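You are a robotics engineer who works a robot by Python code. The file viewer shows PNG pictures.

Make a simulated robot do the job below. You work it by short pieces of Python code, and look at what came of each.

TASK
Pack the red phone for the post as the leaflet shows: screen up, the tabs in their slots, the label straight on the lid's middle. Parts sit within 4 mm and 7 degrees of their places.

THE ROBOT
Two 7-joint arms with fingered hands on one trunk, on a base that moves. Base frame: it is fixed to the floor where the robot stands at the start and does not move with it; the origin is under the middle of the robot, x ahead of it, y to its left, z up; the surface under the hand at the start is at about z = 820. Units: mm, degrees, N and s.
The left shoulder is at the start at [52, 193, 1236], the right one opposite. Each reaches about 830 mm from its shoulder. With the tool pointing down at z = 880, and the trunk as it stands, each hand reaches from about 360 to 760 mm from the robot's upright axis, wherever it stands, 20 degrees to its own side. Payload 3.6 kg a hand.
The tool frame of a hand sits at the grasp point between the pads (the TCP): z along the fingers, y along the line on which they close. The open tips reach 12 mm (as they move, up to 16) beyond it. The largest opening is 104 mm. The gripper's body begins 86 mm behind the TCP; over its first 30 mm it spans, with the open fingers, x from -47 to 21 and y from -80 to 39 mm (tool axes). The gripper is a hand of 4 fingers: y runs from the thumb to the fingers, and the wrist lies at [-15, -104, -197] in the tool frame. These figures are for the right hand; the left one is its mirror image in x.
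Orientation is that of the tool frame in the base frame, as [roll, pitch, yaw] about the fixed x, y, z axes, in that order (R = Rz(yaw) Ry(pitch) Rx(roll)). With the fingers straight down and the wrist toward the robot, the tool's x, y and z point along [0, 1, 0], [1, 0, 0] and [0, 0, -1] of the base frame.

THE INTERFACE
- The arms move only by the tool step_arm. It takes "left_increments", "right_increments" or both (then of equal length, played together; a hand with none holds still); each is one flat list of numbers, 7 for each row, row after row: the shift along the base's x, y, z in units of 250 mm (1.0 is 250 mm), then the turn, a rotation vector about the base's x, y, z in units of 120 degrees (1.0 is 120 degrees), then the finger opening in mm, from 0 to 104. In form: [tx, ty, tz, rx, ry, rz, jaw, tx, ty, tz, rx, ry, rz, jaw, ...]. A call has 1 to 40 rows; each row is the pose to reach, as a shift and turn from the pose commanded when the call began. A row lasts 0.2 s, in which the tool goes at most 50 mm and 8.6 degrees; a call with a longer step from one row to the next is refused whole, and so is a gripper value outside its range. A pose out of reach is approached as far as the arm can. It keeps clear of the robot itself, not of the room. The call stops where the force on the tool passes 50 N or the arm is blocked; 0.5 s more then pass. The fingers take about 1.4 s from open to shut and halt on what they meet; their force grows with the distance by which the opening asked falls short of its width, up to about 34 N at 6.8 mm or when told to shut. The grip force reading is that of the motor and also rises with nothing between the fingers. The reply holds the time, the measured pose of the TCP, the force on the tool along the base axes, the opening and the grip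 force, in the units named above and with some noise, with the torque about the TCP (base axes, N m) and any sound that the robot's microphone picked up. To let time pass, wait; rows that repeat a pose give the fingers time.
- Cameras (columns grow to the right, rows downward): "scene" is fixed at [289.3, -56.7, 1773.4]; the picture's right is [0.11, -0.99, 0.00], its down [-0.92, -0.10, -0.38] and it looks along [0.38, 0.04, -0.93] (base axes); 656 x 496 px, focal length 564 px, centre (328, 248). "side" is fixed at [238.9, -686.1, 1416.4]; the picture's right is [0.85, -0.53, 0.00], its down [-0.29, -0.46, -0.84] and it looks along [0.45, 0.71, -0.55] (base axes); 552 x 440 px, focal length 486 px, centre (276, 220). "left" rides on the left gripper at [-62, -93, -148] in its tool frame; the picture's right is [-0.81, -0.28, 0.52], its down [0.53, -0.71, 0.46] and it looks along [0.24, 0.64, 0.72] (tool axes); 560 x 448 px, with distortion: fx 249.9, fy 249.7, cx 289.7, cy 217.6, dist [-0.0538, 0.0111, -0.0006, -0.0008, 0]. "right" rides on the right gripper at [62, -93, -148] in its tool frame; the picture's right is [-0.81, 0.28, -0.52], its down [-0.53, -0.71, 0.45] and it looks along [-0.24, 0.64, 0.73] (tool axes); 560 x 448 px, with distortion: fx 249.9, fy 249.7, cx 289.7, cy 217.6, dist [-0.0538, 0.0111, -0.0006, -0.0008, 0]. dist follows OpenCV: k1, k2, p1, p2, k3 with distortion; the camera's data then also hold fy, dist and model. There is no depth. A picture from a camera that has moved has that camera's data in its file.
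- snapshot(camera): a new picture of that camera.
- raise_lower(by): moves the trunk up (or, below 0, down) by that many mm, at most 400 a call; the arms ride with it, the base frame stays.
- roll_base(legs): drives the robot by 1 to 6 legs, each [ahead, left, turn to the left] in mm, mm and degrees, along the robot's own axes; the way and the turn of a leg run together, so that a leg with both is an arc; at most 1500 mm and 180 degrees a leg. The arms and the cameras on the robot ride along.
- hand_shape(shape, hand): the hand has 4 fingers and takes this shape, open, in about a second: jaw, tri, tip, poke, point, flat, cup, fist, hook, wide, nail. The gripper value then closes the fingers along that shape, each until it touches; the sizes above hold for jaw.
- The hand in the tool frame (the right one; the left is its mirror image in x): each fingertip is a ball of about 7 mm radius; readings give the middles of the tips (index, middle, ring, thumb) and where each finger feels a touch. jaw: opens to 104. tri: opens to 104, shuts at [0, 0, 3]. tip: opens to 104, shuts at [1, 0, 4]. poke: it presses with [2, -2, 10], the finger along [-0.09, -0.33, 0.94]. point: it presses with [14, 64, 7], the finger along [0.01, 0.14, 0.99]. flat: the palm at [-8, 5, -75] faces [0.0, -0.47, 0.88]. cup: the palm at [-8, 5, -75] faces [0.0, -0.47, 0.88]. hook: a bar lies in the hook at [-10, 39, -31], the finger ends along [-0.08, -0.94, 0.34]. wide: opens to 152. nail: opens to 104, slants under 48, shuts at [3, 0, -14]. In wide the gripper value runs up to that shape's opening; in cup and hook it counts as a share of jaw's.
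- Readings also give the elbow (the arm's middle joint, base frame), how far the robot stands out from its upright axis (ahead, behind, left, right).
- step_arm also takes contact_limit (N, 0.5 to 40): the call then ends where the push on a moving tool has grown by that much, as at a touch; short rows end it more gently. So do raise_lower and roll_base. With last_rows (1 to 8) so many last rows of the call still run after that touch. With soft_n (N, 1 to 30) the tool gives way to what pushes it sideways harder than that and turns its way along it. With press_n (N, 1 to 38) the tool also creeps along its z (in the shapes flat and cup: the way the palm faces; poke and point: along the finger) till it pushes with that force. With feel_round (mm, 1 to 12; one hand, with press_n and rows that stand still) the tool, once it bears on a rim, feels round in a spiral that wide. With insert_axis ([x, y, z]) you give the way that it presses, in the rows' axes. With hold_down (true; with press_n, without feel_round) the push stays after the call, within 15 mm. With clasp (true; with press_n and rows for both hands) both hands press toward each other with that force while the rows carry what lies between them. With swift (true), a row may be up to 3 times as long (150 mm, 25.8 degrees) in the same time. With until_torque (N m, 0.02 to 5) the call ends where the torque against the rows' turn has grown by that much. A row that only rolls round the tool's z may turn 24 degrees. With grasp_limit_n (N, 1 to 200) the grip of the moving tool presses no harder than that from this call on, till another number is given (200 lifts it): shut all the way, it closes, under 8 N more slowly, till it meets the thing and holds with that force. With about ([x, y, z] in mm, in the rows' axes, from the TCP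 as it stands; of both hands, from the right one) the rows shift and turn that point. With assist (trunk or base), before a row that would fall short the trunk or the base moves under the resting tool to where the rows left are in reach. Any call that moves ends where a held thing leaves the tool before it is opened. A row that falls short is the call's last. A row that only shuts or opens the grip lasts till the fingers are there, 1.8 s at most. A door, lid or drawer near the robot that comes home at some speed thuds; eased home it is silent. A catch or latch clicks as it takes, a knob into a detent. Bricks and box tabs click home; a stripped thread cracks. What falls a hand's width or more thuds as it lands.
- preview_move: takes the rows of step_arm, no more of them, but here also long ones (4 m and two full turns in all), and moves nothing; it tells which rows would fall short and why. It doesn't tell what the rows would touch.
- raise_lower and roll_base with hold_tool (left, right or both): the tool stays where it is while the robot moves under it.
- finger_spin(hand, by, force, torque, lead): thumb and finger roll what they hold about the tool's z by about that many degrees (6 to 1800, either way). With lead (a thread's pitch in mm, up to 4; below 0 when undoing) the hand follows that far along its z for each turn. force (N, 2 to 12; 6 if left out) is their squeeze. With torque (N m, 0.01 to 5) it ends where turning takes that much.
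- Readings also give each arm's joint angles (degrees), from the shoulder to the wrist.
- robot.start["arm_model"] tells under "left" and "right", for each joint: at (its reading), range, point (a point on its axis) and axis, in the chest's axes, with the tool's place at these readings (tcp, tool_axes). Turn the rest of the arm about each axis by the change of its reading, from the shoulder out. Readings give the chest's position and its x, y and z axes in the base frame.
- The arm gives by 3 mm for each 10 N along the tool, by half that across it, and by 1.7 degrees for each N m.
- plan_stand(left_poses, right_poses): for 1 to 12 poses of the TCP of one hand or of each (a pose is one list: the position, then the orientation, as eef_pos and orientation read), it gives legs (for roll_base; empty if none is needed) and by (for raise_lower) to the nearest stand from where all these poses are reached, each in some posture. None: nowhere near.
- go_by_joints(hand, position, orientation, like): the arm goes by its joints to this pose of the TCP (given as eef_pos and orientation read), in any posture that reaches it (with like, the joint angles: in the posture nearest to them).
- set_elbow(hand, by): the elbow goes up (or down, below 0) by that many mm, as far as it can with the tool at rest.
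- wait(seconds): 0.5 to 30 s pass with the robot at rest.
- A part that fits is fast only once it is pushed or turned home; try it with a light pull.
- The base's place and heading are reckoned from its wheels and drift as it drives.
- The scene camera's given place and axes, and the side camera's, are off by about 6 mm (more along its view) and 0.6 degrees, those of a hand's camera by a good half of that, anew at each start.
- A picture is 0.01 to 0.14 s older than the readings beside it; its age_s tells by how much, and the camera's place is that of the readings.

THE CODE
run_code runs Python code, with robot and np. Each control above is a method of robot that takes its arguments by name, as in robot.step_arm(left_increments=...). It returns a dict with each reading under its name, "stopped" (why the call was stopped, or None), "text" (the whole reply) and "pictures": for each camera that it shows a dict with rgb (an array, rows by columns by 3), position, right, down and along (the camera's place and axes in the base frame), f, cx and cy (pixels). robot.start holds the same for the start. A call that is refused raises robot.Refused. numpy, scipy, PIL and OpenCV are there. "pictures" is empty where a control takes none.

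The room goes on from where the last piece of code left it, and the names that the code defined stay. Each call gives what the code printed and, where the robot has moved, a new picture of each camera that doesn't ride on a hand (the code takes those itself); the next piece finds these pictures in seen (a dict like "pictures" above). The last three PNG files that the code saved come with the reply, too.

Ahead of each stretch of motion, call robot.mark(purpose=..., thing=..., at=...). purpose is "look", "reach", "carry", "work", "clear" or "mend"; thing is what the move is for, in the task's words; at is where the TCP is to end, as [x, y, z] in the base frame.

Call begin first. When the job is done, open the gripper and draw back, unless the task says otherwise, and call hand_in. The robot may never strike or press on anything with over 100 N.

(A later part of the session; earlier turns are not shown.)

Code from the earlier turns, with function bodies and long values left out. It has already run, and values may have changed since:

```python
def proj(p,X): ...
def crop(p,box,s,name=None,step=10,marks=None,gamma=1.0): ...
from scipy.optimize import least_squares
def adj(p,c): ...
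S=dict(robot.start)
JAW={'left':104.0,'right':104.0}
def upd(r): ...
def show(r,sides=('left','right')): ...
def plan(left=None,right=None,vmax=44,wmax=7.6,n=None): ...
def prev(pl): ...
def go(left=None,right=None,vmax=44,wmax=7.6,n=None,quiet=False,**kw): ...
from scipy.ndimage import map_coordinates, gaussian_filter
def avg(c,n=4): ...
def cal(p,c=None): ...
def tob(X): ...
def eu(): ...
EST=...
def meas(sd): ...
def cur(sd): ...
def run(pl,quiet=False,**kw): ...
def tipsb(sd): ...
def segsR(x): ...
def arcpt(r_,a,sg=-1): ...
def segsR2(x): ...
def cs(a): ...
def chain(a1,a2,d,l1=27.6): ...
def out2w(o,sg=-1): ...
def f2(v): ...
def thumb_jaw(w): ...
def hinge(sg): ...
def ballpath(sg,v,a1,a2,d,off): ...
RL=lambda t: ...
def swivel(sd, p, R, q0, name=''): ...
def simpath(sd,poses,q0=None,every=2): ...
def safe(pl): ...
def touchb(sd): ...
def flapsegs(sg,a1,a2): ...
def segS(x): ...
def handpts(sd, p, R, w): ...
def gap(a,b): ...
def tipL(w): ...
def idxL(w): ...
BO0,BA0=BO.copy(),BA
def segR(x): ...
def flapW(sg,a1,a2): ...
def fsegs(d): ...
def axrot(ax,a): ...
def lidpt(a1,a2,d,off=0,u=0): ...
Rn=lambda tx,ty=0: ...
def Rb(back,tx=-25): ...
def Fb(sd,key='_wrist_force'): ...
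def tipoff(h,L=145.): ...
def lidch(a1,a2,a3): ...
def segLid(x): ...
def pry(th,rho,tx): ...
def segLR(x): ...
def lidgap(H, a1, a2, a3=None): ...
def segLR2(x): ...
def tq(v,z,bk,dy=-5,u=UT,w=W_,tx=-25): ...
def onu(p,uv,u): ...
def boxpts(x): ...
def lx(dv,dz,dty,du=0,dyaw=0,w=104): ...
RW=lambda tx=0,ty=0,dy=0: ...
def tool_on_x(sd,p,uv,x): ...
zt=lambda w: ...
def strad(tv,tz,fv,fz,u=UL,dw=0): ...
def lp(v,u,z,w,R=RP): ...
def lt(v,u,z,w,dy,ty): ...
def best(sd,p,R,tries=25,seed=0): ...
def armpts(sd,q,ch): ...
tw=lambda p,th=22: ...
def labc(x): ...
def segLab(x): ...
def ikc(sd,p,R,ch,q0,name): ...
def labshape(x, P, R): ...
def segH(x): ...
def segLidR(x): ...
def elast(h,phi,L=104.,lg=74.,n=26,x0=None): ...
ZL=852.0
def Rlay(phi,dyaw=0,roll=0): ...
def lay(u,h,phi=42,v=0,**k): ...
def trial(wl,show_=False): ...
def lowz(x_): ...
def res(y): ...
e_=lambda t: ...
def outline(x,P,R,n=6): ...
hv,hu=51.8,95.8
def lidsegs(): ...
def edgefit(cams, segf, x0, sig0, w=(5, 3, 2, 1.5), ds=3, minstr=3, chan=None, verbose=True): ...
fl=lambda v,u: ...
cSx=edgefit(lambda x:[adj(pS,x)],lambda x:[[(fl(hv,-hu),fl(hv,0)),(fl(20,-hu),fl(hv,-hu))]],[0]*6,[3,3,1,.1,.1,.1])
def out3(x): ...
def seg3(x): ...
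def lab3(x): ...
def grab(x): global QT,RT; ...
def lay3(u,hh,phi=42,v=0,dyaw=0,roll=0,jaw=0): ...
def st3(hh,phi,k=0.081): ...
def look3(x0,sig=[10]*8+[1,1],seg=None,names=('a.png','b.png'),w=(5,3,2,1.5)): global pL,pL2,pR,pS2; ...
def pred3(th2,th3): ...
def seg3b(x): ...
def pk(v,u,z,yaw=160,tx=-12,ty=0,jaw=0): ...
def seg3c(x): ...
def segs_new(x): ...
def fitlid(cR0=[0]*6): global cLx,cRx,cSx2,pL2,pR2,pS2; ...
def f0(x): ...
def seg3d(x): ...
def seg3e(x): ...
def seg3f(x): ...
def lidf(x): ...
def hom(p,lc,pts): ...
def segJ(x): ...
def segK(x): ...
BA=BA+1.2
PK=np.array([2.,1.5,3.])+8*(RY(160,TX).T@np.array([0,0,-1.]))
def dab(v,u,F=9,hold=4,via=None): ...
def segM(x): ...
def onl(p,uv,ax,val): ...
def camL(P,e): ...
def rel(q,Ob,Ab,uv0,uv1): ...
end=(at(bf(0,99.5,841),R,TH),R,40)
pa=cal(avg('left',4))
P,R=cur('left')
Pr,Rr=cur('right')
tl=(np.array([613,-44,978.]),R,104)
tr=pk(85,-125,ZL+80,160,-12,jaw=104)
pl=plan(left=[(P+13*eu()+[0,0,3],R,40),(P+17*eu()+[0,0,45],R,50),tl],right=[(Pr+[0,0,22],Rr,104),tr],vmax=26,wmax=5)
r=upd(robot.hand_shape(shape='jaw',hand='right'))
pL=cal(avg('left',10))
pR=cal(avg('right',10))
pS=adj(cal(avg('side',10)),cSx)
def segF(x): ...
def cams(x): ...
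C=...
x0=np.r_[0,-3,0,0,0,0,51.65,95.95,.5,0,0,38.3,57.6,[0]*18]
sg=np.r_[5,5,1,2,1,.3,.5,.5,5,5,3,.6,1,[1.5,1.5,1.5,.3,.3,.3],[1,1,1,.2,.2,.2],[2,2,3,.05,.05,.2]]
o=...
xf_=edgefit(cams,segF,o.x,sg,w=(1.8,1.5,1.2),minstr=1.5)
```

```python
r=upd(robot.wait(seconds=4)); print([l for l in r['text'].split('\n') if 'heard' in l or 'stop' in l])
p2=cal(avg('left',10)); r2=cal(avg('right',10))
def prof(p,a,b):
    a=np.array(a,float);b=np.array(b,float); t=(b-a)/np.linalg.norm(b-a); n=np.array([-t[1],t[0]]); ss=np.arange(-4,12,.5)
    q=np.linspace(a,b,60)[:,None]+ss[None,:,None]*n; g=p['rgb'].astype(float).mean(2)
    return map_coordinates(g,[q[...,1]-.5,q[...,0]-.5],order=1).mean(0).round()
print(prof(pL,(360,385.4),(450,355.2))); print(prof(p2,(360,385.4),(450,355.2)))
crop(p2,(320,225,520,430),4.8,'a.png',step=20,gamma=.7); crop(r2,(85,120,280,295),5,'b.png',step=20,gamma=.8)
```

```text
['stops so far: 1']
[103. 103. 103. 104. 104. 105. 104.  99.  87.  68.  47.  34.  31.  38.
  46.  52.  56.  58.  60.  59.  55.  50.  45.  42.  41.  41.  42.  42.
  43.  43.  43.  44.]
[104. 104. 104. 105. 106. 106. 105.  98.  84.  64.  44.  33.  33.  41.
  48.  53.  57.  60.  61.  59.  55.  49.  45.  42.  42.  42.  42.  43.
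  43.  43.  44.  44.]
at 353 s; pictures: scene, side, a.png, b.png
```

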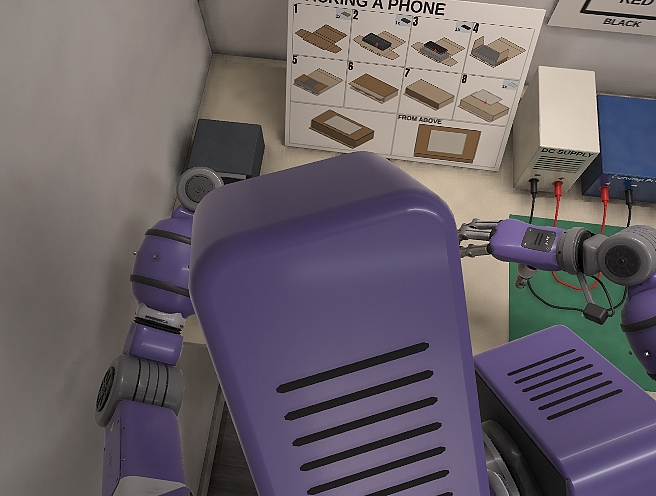

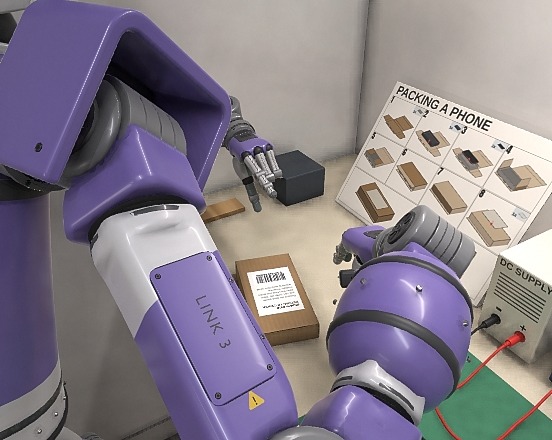

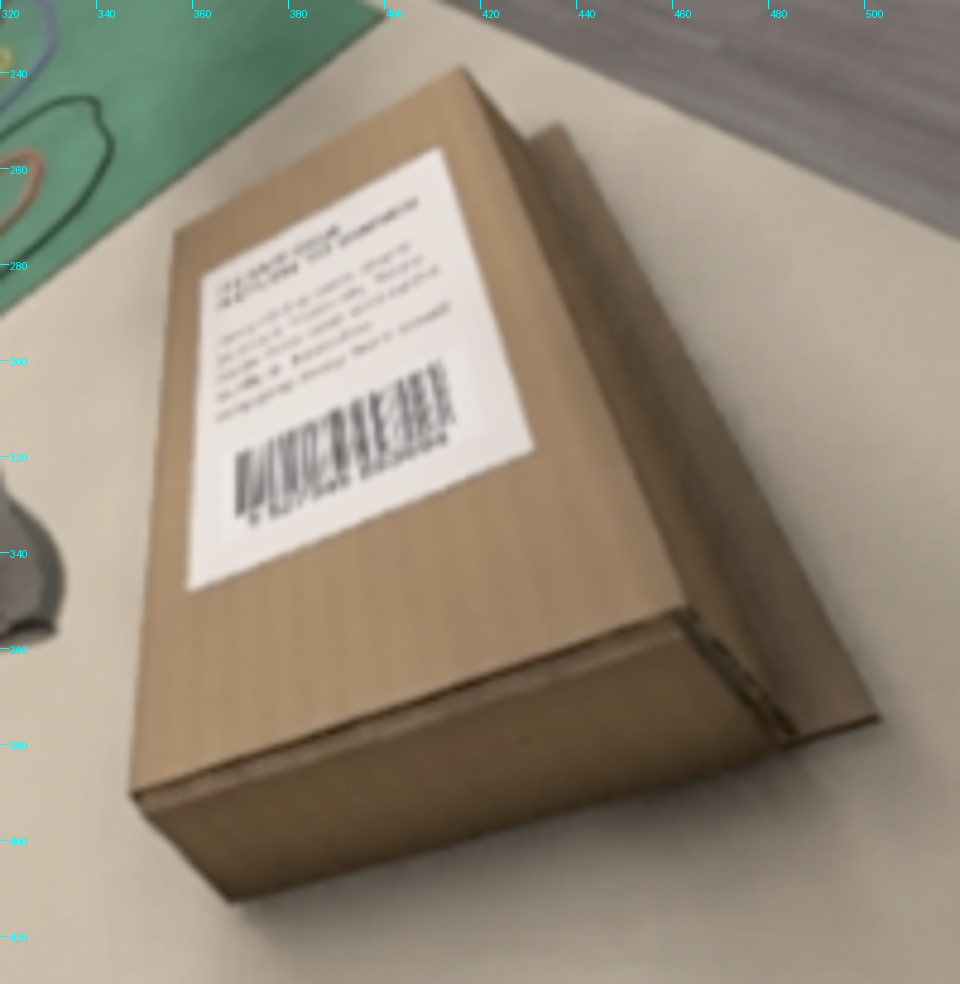

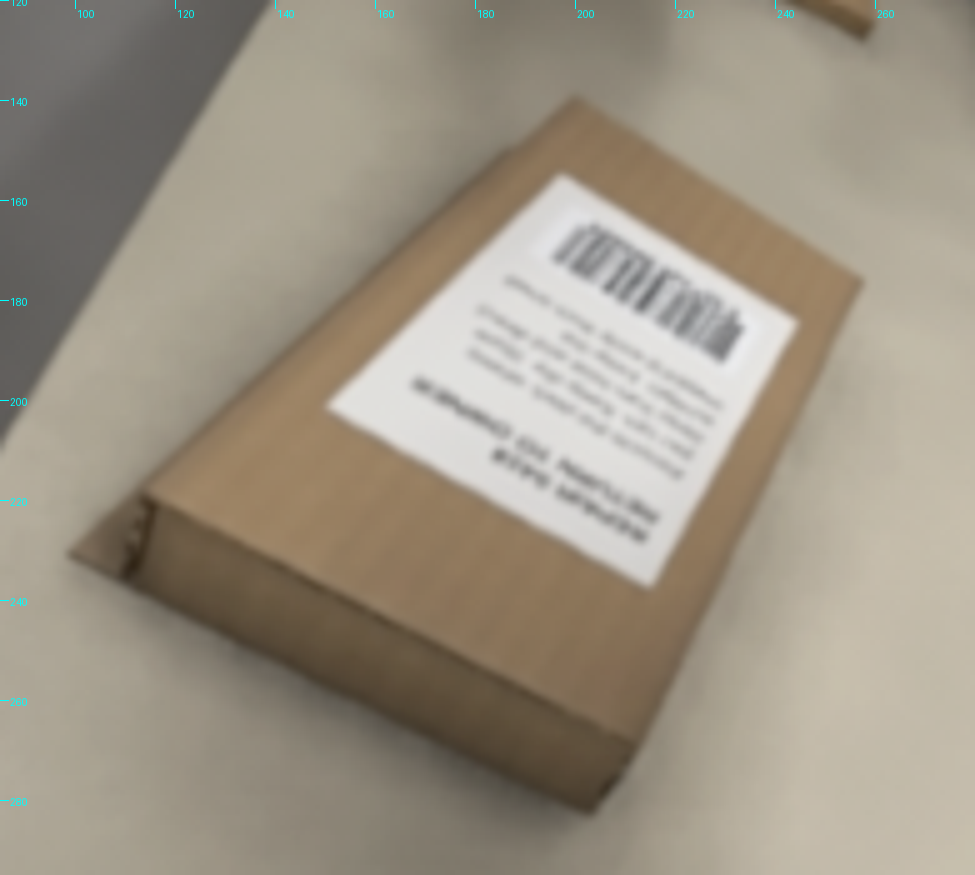

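Request:
hand_in()

```text
Handed in.
```

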